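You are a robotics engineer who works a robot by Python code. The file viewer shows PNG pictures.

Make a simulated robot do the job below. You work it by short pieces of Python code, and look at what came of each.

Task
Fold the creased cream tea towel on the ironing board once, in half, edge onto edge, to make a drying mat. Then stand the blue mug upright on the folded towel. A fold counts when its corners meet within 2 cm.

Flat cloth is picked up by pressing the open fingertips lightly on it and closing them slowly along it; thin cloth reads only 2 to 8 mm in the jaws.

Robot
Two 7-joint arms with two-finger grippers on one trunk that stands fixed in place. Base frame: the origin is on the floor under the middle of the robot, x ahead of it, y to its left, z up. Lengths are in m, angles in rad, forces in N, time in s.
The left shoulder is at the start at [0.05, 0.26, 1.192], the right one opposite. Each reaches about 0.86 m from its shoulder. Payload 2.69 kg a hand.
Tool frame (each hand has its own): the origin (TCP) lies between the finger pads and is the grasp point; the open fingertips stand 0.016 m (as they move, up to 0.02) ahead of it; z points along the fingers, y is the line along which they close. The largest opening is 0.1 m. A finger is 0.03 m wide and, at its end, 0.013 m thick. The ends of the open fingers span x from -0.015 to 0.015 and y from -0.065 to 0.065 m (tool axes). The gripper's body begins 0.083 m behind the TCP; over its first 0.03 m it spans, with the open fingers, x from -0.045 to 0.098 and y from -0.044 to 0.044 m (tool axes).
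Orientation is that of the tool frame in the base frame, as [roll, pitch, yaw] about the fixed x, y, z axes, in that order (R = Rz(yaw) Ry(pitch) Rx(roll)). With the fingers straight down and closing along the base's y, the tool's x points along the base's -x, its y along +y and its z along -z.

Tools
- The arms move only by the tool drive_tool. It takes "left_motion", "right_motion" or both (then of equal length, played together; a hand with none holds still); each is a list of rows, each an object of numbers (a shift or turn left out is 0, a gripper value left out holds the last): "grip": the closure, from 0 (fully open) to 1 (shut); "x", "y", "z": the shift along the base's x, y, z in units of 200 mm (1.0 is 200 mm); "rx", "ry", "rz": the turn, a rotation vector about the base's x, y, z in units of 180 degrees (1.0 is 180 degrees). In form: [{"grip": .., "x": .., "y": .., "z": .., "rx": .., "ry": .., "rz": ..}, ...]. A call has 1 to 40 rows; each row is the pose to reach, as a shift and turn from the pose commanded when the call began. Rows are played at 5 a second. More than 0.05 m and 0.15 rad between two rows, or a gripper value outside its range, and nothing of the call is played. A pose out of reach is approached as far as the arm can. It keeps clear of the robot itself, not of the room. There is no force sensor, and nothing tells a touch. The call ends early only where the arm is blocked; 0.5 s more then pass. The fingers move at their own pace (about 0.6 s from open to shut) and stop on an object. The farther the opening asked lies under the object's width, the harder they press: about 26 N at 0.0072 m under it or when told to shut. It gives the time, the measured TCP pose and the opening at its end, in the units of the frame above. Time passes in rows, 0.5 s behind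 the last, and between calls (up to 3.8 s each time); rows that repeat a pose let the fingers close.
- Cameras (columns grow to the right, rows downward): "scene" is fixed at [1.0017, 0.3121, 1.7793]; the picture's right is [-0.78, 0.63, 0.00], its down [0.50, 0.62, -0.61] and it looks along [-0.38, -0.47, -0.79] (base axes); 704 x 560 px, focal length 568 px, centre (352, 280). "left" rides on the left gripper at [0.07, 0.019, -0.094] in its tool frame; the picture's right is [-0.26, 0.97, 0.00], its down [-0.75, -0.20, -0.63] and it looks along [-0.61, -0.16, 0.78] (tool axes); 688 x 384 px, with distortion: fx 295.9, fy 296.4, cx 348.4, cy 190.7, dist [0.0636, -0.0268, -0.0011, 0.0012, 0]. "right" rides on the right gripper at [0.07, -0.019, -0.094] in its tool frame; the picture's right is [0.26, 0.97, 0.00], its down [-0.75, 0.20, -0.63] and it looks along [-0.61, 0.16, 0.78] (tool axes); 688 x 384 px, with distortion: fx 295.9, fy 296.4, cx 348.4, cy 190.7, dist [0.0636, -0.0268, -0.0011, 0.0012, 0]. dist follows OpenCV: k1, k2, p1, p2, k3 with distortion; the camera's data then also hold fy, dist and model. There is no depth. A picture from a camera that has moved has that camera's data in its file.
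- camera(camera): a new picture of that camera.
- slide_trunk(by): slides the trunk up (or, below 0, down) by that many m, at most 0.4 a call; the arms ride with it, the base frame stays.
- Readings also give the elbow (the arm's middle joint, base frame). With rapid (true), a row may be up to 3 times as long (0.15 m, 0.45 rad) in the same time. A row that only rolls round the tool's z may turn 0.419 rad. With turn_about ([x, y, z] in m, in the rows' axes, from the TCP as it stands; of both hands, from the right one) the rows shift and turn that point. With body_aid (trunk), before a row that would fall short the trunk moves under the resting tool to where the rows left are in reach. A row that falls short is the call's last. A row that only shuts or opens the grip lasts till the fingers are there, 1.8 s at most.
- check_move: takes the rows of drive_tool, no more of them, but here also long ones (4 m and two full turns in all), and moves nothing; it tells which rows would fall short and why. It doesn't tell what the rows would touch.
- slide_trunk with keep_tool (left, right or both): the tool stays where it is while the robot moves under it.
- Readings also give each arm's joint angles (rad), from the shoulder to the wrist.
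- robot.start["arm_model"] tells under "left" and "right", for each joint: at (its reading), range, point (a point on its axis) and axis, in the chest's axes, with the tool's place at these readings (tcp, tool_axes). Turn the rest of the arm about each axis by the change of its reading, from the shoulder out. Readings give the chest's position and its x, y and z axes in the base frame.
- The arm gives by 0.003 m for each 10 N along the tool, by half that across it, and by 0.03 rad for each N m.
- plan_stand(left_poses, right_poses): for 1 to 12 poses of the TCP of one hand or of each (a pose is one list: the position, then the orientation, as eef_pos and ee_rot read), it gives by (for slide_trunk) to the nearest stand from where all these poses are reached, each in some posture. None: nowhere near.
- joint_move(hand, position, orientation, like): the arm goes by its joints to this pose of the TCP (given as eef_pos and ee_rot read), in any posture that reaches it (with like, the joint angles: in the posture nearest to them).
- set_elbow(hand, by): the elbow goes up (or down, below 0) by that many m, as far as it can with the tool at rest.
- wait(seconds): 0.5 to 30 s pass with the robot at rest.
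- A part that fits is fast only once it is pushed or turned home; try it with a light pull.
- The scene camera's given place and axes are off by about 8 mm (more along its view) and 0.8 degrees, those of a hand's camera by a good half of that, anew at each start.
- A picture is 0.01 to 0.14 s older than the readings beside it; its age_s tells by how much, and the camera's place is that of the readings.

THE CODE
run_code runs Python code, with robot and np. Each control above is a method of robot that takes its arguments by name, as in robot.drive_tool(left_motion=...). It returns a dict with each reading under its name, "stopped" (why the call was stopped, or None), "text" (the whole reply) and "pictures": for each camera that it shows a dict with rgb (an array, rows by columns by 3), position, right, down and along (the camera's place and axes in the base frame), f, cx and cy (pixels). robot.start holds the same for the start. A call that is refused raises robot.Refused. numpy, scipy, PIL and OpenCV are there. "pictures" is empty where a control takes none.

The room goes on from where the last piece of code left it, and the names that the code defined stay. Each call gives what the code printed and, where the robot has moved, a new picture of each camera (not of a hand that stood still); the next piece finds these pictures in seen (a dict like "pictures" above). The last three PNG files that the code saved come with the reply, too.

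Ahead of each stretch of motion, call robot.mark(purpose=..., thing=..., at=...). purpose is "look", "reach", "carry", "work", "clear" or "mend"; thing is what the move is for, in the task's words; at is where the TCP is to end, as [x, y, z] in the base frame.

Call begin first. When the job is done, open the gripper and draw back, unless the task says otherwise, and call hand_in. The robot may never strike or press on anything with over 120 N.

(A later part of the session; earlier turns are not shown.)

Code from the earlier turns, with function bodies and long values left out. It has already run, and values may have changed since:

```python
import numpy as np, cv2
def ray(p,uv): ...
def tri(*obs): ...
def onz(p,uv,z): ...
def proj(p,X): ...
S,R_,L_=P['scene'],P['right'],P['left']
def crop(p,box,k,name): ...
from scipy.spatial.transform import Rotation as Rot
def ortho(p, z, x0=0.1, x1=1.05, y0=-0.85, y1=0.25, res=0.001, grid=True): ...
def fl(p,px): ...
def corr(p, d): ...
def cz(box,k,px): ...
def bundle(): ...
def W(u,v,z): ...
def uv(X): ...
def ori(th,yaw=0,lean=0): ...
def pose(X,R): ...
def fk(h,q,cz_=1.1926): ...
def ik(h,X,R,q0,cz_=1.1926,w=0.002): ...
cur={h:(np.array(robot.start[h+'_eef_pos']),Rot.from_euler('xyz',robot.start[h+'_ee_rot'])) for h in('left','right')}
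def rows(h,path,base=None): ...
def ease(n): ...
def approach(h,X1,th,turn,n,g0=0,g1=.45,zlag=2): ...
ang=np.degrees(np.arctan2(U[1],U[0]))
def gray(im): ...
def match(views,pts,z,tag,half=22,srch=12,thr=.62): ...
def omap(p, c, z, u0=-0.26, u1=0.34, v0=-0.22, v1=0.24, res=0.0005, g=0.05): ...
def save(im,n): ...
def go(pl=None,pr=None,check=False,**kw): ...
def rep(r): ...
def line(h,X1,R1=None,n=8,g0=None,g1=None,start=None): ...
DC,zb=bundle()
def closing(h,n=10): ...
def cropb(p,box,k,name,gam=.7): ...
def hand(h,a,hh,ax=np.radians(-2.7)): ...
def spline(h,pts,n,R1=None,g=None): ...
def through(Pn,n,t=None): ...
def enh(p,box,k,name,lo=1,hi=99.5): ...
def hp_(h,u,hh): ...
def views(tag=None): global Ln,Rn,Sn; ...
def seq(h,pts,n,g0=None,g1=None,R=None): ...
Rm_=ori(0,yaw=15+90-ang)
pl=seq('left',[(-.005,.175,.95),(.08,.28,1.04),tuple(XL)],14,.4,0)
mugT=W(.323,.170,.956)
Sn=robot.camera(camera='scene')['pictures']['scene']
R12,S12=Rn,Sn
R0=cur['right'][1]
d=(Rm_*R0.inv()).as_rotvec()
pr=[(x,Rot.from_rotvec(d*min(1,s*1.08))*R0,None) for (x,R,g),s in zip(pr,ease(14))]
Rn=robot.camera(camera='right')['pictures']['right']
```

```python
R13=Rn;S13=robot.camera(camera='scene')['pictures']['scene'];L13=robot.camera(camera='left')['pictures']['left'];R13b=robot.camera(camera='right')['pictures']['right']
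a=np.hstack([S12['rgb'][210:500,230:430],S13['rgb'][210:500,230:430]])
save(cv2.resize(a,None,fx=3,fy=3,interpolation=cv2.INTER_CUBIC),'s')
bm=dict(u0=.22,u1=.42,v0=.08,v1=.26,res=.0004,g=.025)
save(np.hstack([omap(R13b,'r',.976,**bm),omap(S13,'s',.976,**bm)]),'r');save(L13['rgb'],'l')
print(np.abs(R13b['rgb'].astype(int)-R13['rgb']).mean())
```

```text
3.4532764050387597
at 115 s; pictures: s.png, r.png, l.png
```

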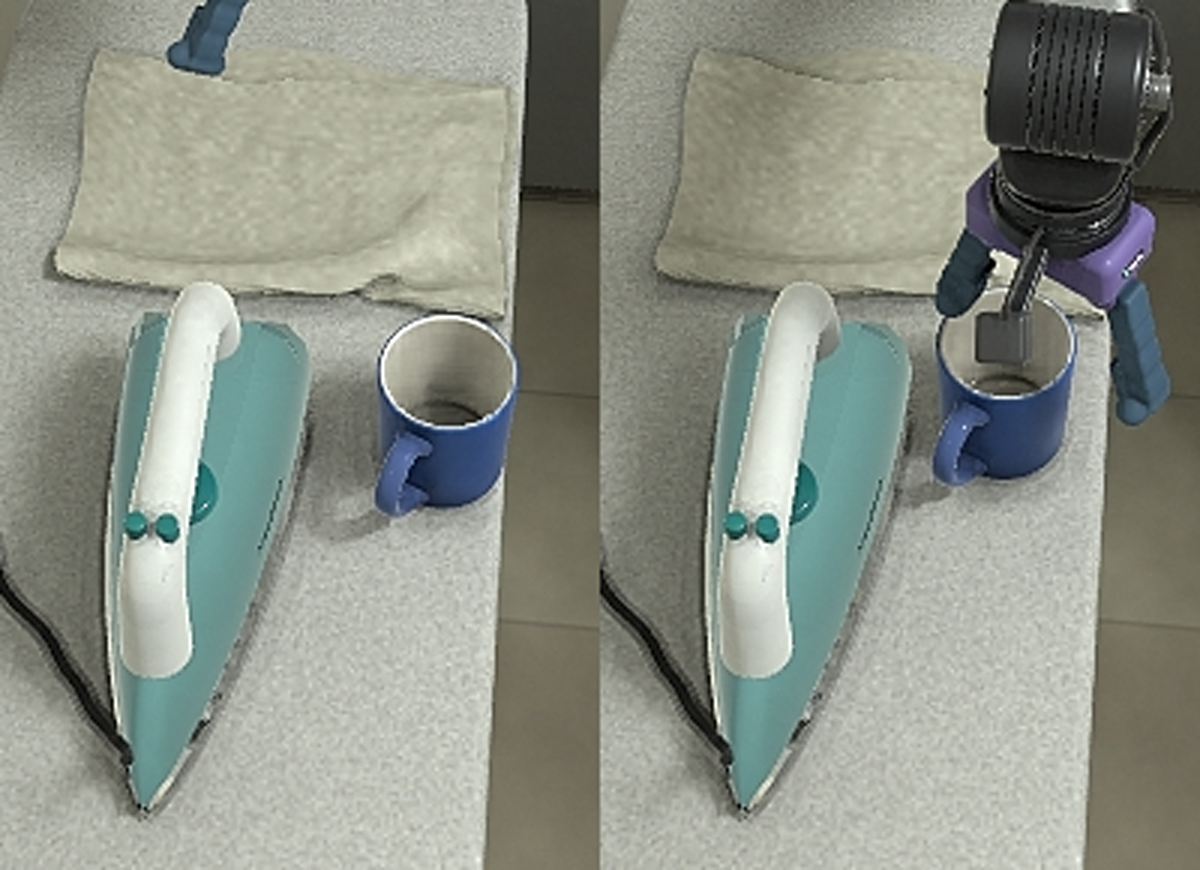

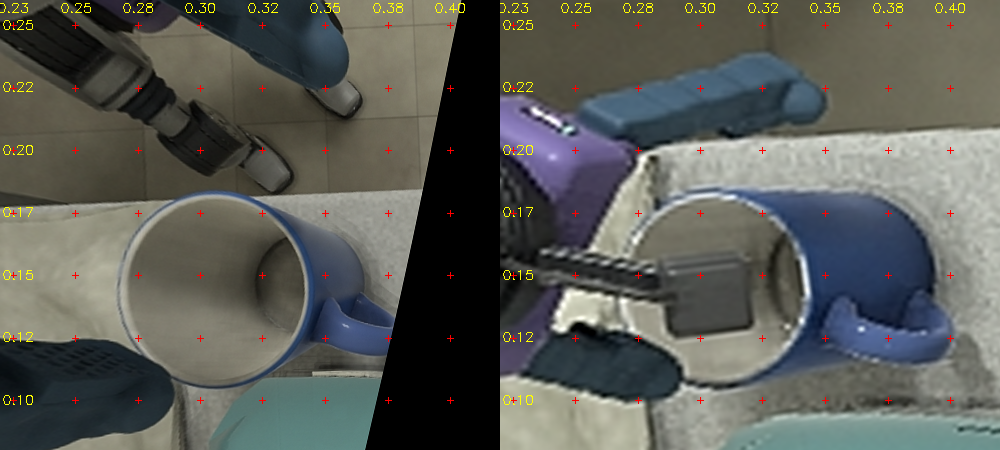

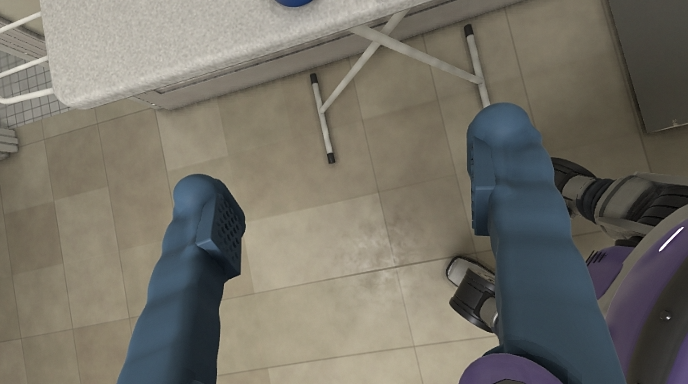

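```python
mugT=W(.3058,.1445,.956);Rm2=ori(0,yaw=2+90-ang)
robot.mark(purpose='reach',thing='blue mug',at=[float(a) for a in mugT])
R0=cur['right'][1];d=(Rm2*R0.inv()).as_rotvec();X0=uv(cur['right'][0]);X1=uv(mugT)
pr=[(W(*(X0+(X1-X0)*s)[:2],z),Rot.from_rotvec(d*s)*R0,None) for s,z in((.2,1.012),(.55,1.011),(.87,1.008),(1,1.002),(1,.992),(1,.979),(1,.967),(1,.959),(1,.956))]
r=go(None,pr)
Rn=robot.camera(camera='right')['pictures']['right']
save(omap(Rn,'r',.976,u0=.22,u1=.42,v0=.06,v1=.24,res=.0003,g=.025),'r')
```

```text
t 117.6 stopped None chest [0.0004, 0.0001, 1.205]
left uvz [0.2587 0.4155 1.0914] err [-0.0023 -0.001   0.0014] rot err uvz [-0.005  -0.0005  0.0004] w 0.0998 [1.646, 0.846, -1.51, 2.344, -1.962, 1.068, 0.812]
right uvz [0.3065 0.145  0.9551] err [ 0.0007  0.0005 -0.0009] rot err uvz [-0.0001 -0.0026 -0.0019] w 0.1001 [1.401, 0.11, -1.34, 0.82, -1.84, 1.607, 0.651]
at 118 s; pictures: scene, right, r.png
```

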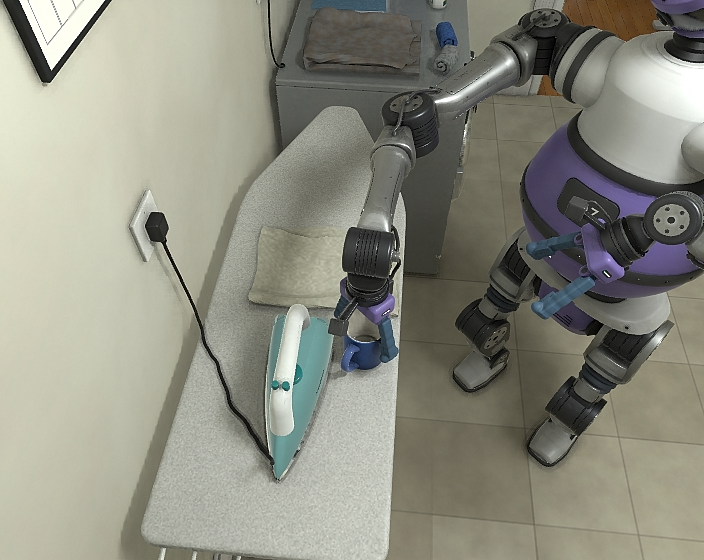

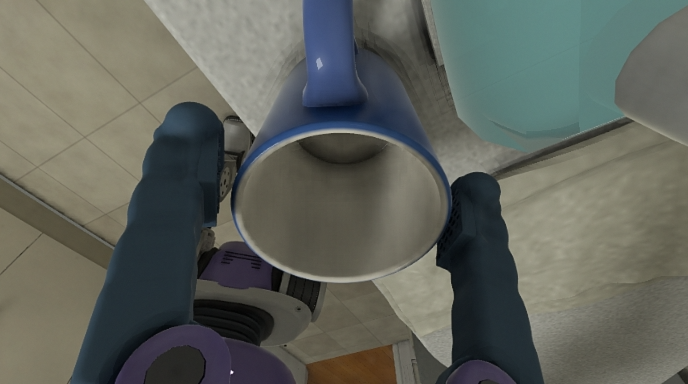

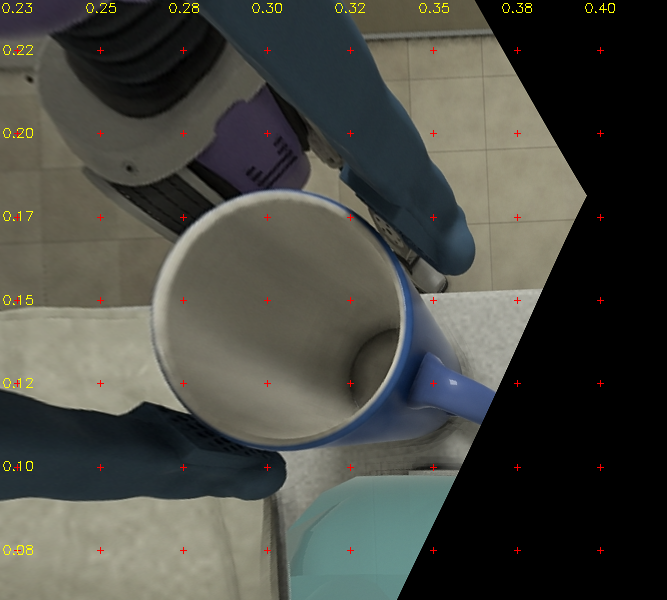

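```python
r=go(None,[(mugT,Rm2,.34)])
```

```text
t 118.3 stopped None chest [0.0004, -0.0001, 1.205]
left uvz [0.2586 0.4155 1.0914] err [-0.0024 -0.0011  0.0014] rot err uvz [-0.005  -0.0005  0.0004] w 0.0998 [1.646, 0.846, -1.51, 2.344, -1.962, 1.068, 0.812]
right uvz [0.3062 0.1447 0.9549] err [ 0.0004  0.0002 -0.0011] rot err uvz [-0.0018 -0.0011 -0.0019] w 0.09 [1.401, 0.112, -1.34, 0.82, -1.84, 1.607, 0.651]
at 118 s; pictures: scene, right
```

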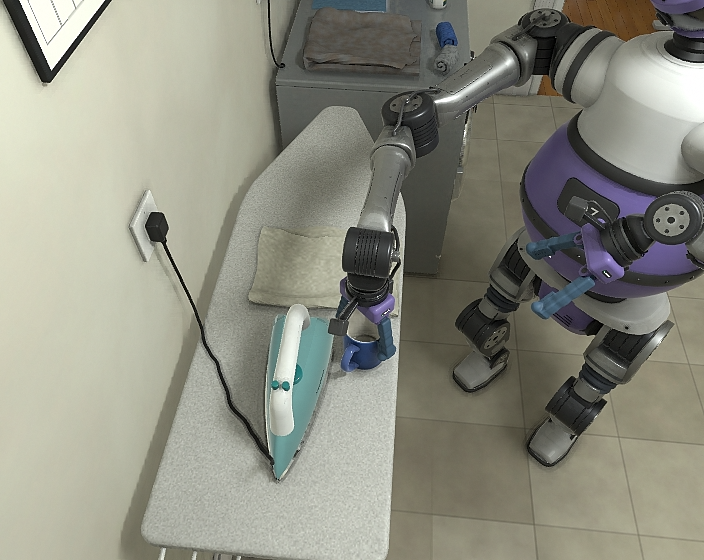

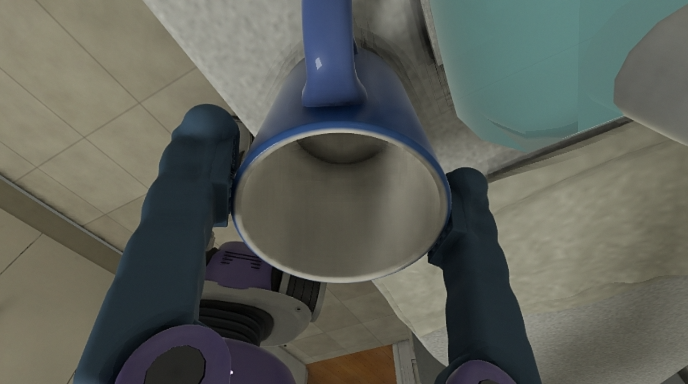

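```python
Ra=seen['right'];c=robot.camera(camera='right');print(c['text']);Rb=c['pictures']['right']
cropb(Rb,(160,90,520,300),3,'r',.55);cropb(robot.camera(camera='scene')['pictures']['scene'],(320,290,420,390),8,'s',1)
```

```text
taken
at 118 s; pictures: r.png, s.png
```

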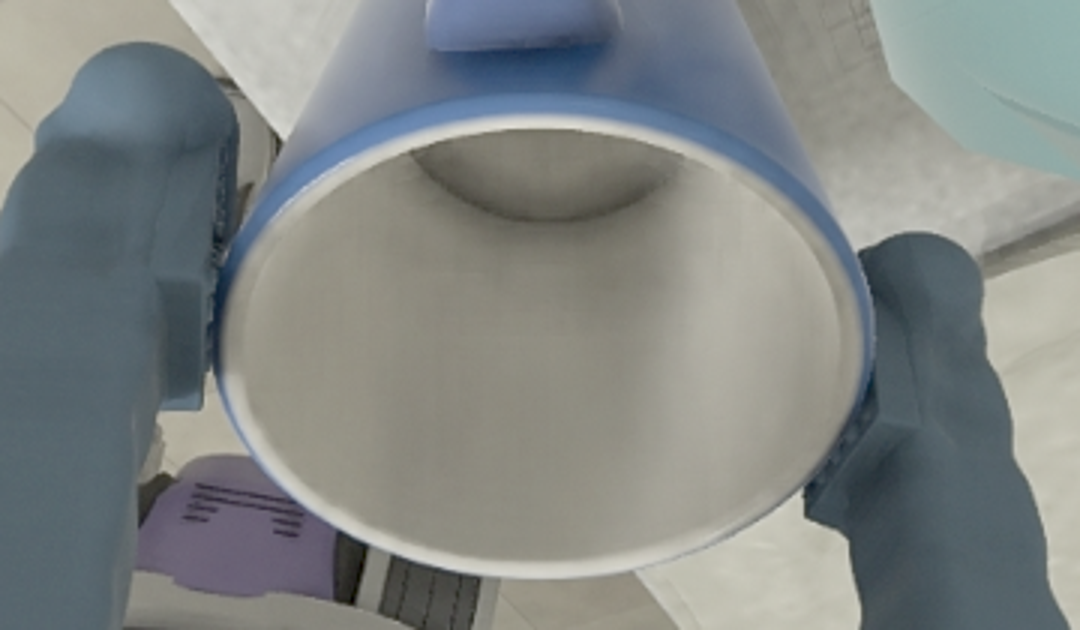

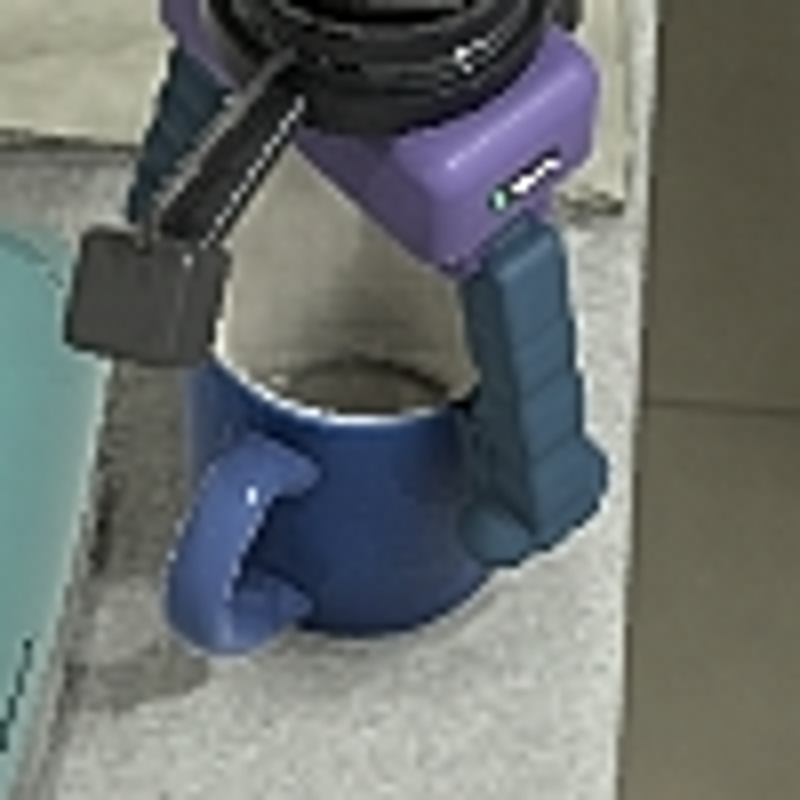

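```python
plc=W(.112,.025,.959)
robot.mark(purpose='carry',thing='blue mug',at=[float(a) for a in plc])
r=go(None,[(W(.3058-du,.1445,.956+dz),Rm2,None) for du,dz in((0,.003),(0,.009),(0,.018),(.001,.029),(.004,.039),(.008,.045))])
```

```text
t 120.0 stopped None chest [0.0007, -0.0001, 1.205]
left uvz [0.2588 0.4153 1.0912] err [-0.0021 -0.0013  0.0012] rot err uvz [-0.005  -0.0005  0.0004] w 0.0998 [1.646, 0.846, -1.51, 2.344, -1.962, 1.068, 0.812]
right uvz [0.299  0.1445 1.0018] err [0.0012 0.     0.0008] rot err uvz [ 0.0012 -0.001  -0.0019] w 0.09 [1.461, 0.148, -1.318, 0.894, -1.806, 1.684, 0.682]
at 120 s; pictures: scene, right
```

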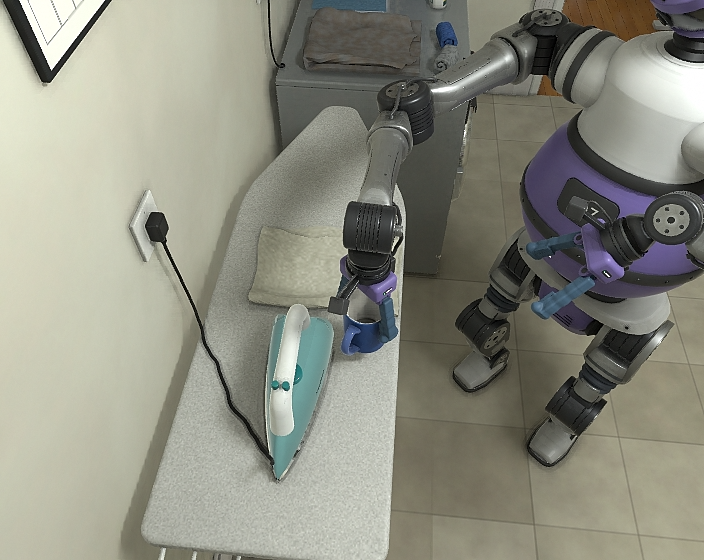

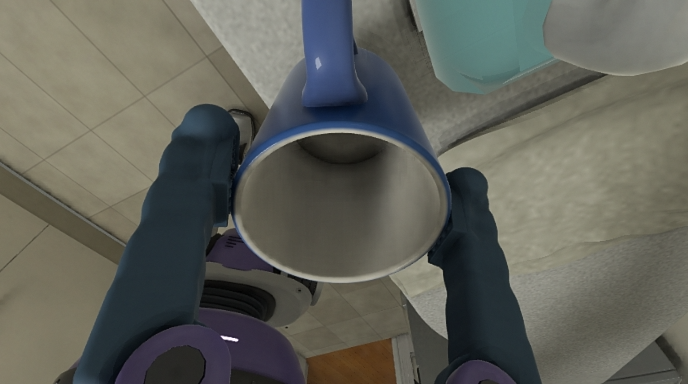

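```python
pr=seq('right',[(.245,.135,1.008),(.165,.075,1.006),(.121,.033,.99),(.116,.030,.970)],14)
pr+=[(W(.116,.030,z),Rm2,None) for z in(.9655,.9615,.959,.9578)]
r=go(None,pr)
```

```text
t 123.8 stopped None chest [0.0007, -0.0002, 1.205]
left uvz [0.2588 0.4153 1.0913] err [-0.0022 -0.0012  0.0013] rot err uvz [-0.005  -0.0005  0.0004] w 0.0998 [1.646, 0.846, -1.51, 2.344, -1.962, 1.07, 0.812]
right uvz [0.1161 0.03   0.9578] err [ 0.0001 -0.      0.    ] rot err uvz [ 0.0012 -0.001  -0.0019] w 0.09 [1.312, 0.738, -1.285, 1.375, -1.78, 1.639, 0.569]
at 124 s; pictures: scene, right
```

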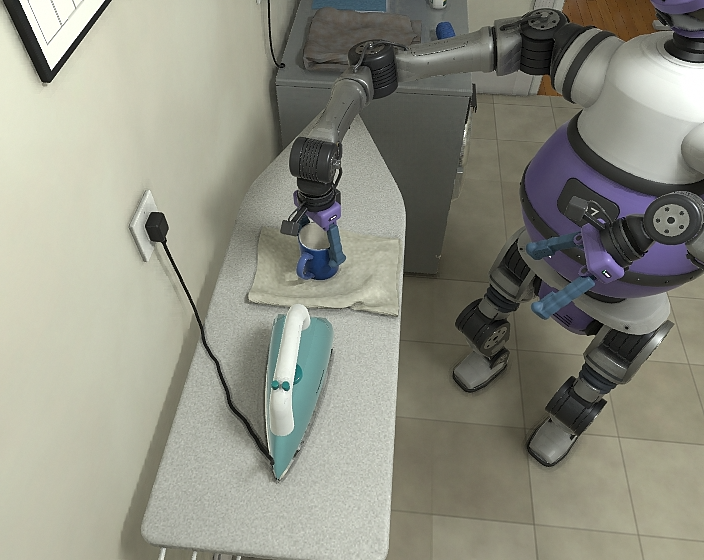

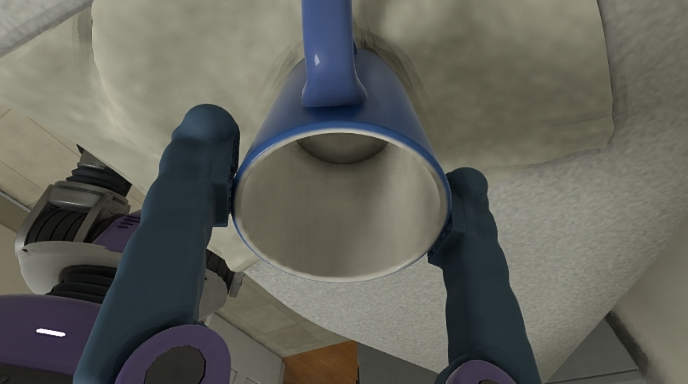

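```python
end=W(-.03,.07,1.13)
robot.mark(purpose='clear',thing='blue mug',at=[float(a) for a in end])
r=go(None,[(cur['right'][0],Rm2,0.0)])
if r['right_width']>.098:
    r=go(None,seq('right',[(.116,.030,.985),(.114,.031,1.025),(.06,.048,1.095),(-.03,.07,1.13)],12))
```

```text
t 124.4 stopped None chest [0.0004, -0.0, 1.2051]
left uvz [0.2587 0.4155 1.0913] err [-0.0023 -0.001   0.0013] rot err uvz [-0.005  -0.0005  0.0004] w 0.0998 [1.646, 0.846, -1.51, 2.344, -1.963, 1.068, 0.812]
right uvz [0.1163 0.03   0.958 ] err [ 0.0003 -0.      0.0002] rot err uvz [-0.0001 -0.0026  0.0001] w 0.0997 [1.312, 0.737, -1.285, 1.374, -1.78, 1.639, 0.567]
t 127.2 stopped None chest [-0.0001, 0.0002, 1.216]
left uvz [0.2585 0.4156 1.091 ] err [-0.0025 -0.001   0.001 ] rot err uvz [-0.005  -0.0005  0.0004] w 0.0998 [1.62, 0.846, -1.522, 2.347, -2.0, 1.059, 0.819]
right uvz [-0.0299  0.0714  1.1305] err [0.0001 0.0014 0.0005] rot err uvz [-0.0037 -0.0034 -0.0019] w 0.0997 [1.599, 1.159, -1.239, 1.859, -1.456, 1.906, 0.688]
at 127 s; pictures: scene, right
```

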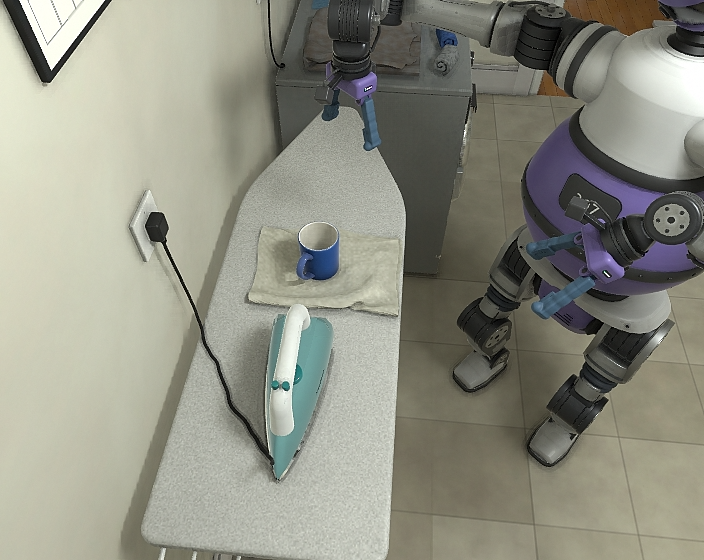

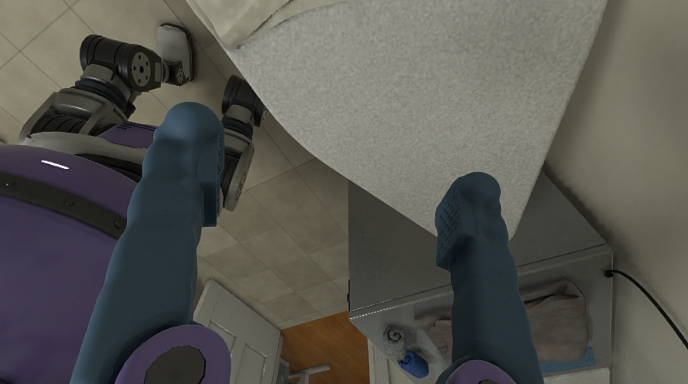

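```python
Sn=robot.camera(camera='scene')['pictures']['scene'];Rn=robot.camera(camera='right')['pictures']['right']
cropb(Sn,(235,205,425,325),7,'s',1)
save(omap(Rn,'r',zb+.002,u0=-.03,u1=.1,v0=.1,v1=.22,res=.00015,g=.025),'r')
save(np.hstack([S['rgb'],Sn['rgb']]),'l')
```

```text
at 127 s; pictures: s.png, r.png, l.png
```

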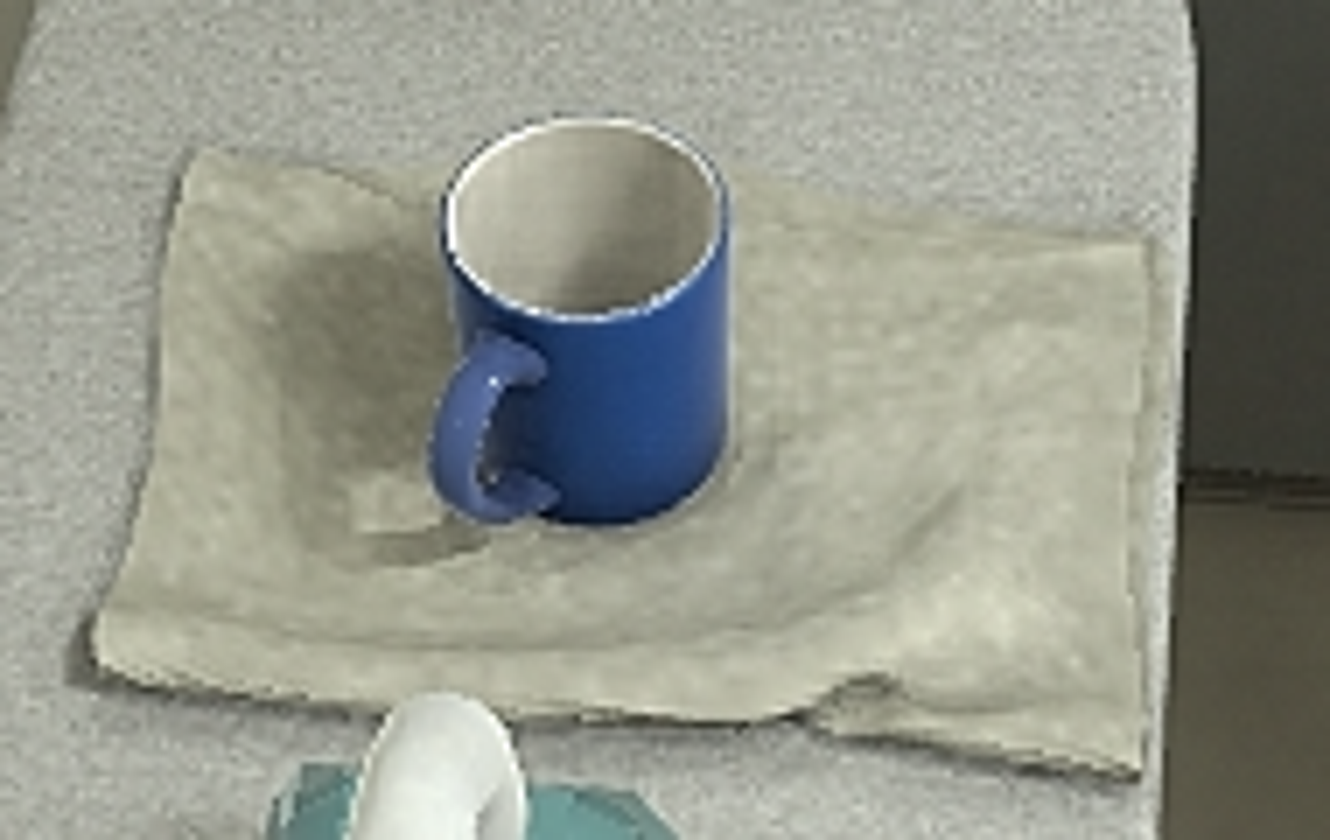

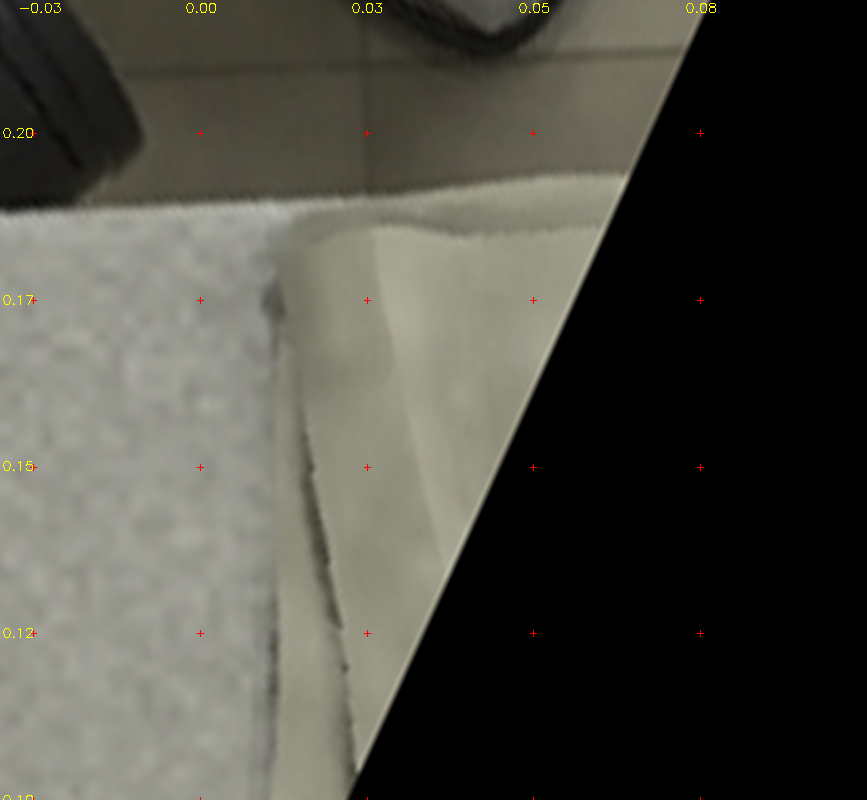

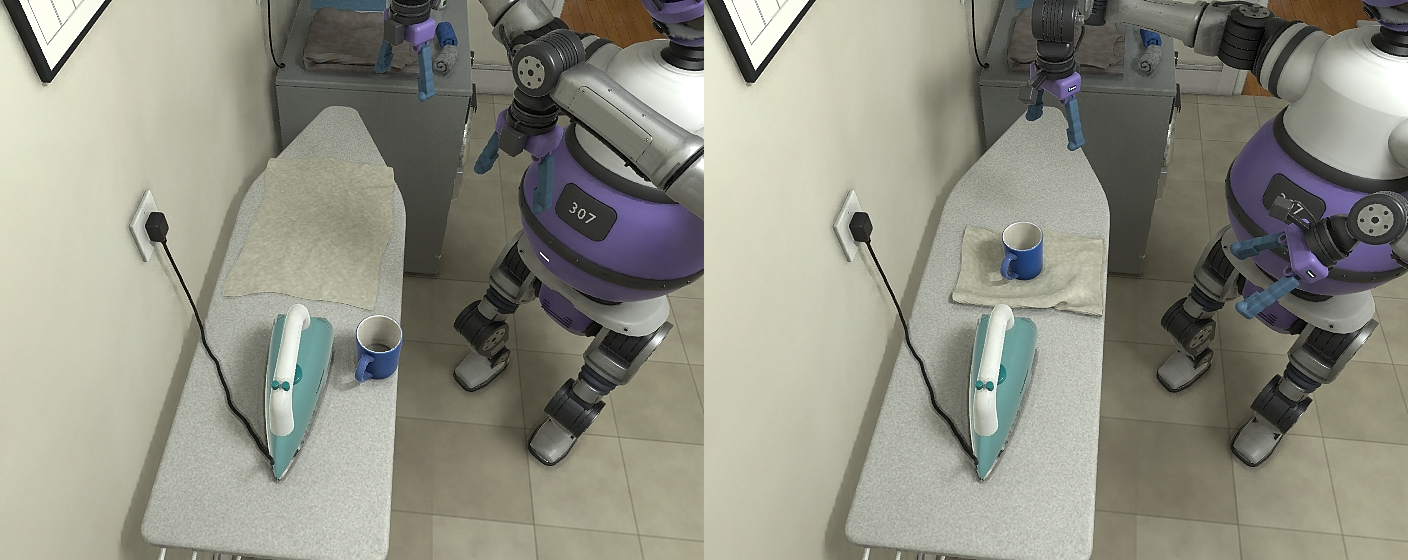

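```python
X,e=tri((corr(Sn,DC['s']),cz((235,205),7,(192,149))),(corr(R12,DC['r']),(423.5,117)));print('upper wall corner',uv(X),e,'gap',np.linalg.norm(uv(X)-[.026,-.109,zb]))
X,e=tri((corr(Sn,DC['s']),cz((235,205),7,(1146,243))),(corr(Rn,DC['r']),proj(corr(Rn,DC['r']),W(.013,.183,zb+.002))[0]));print('upper near corner',uv(X),e,'gap',np.linalg.norm(uv(X)-[.017,.189,zb]))
```

```text
upper wall corner [ 0.0224 -0.1128  0.8842] [0.0022, 0.0022] gap 0.005411699133398622
upper near corner [0.0133 0.184  0.879 ] [0.0015, 0.0015] gap 0.007338713215057602
at 127 s; pictures: none, as the robot has not moved
```

Request:
hand_in()

```text
Handed in.
```

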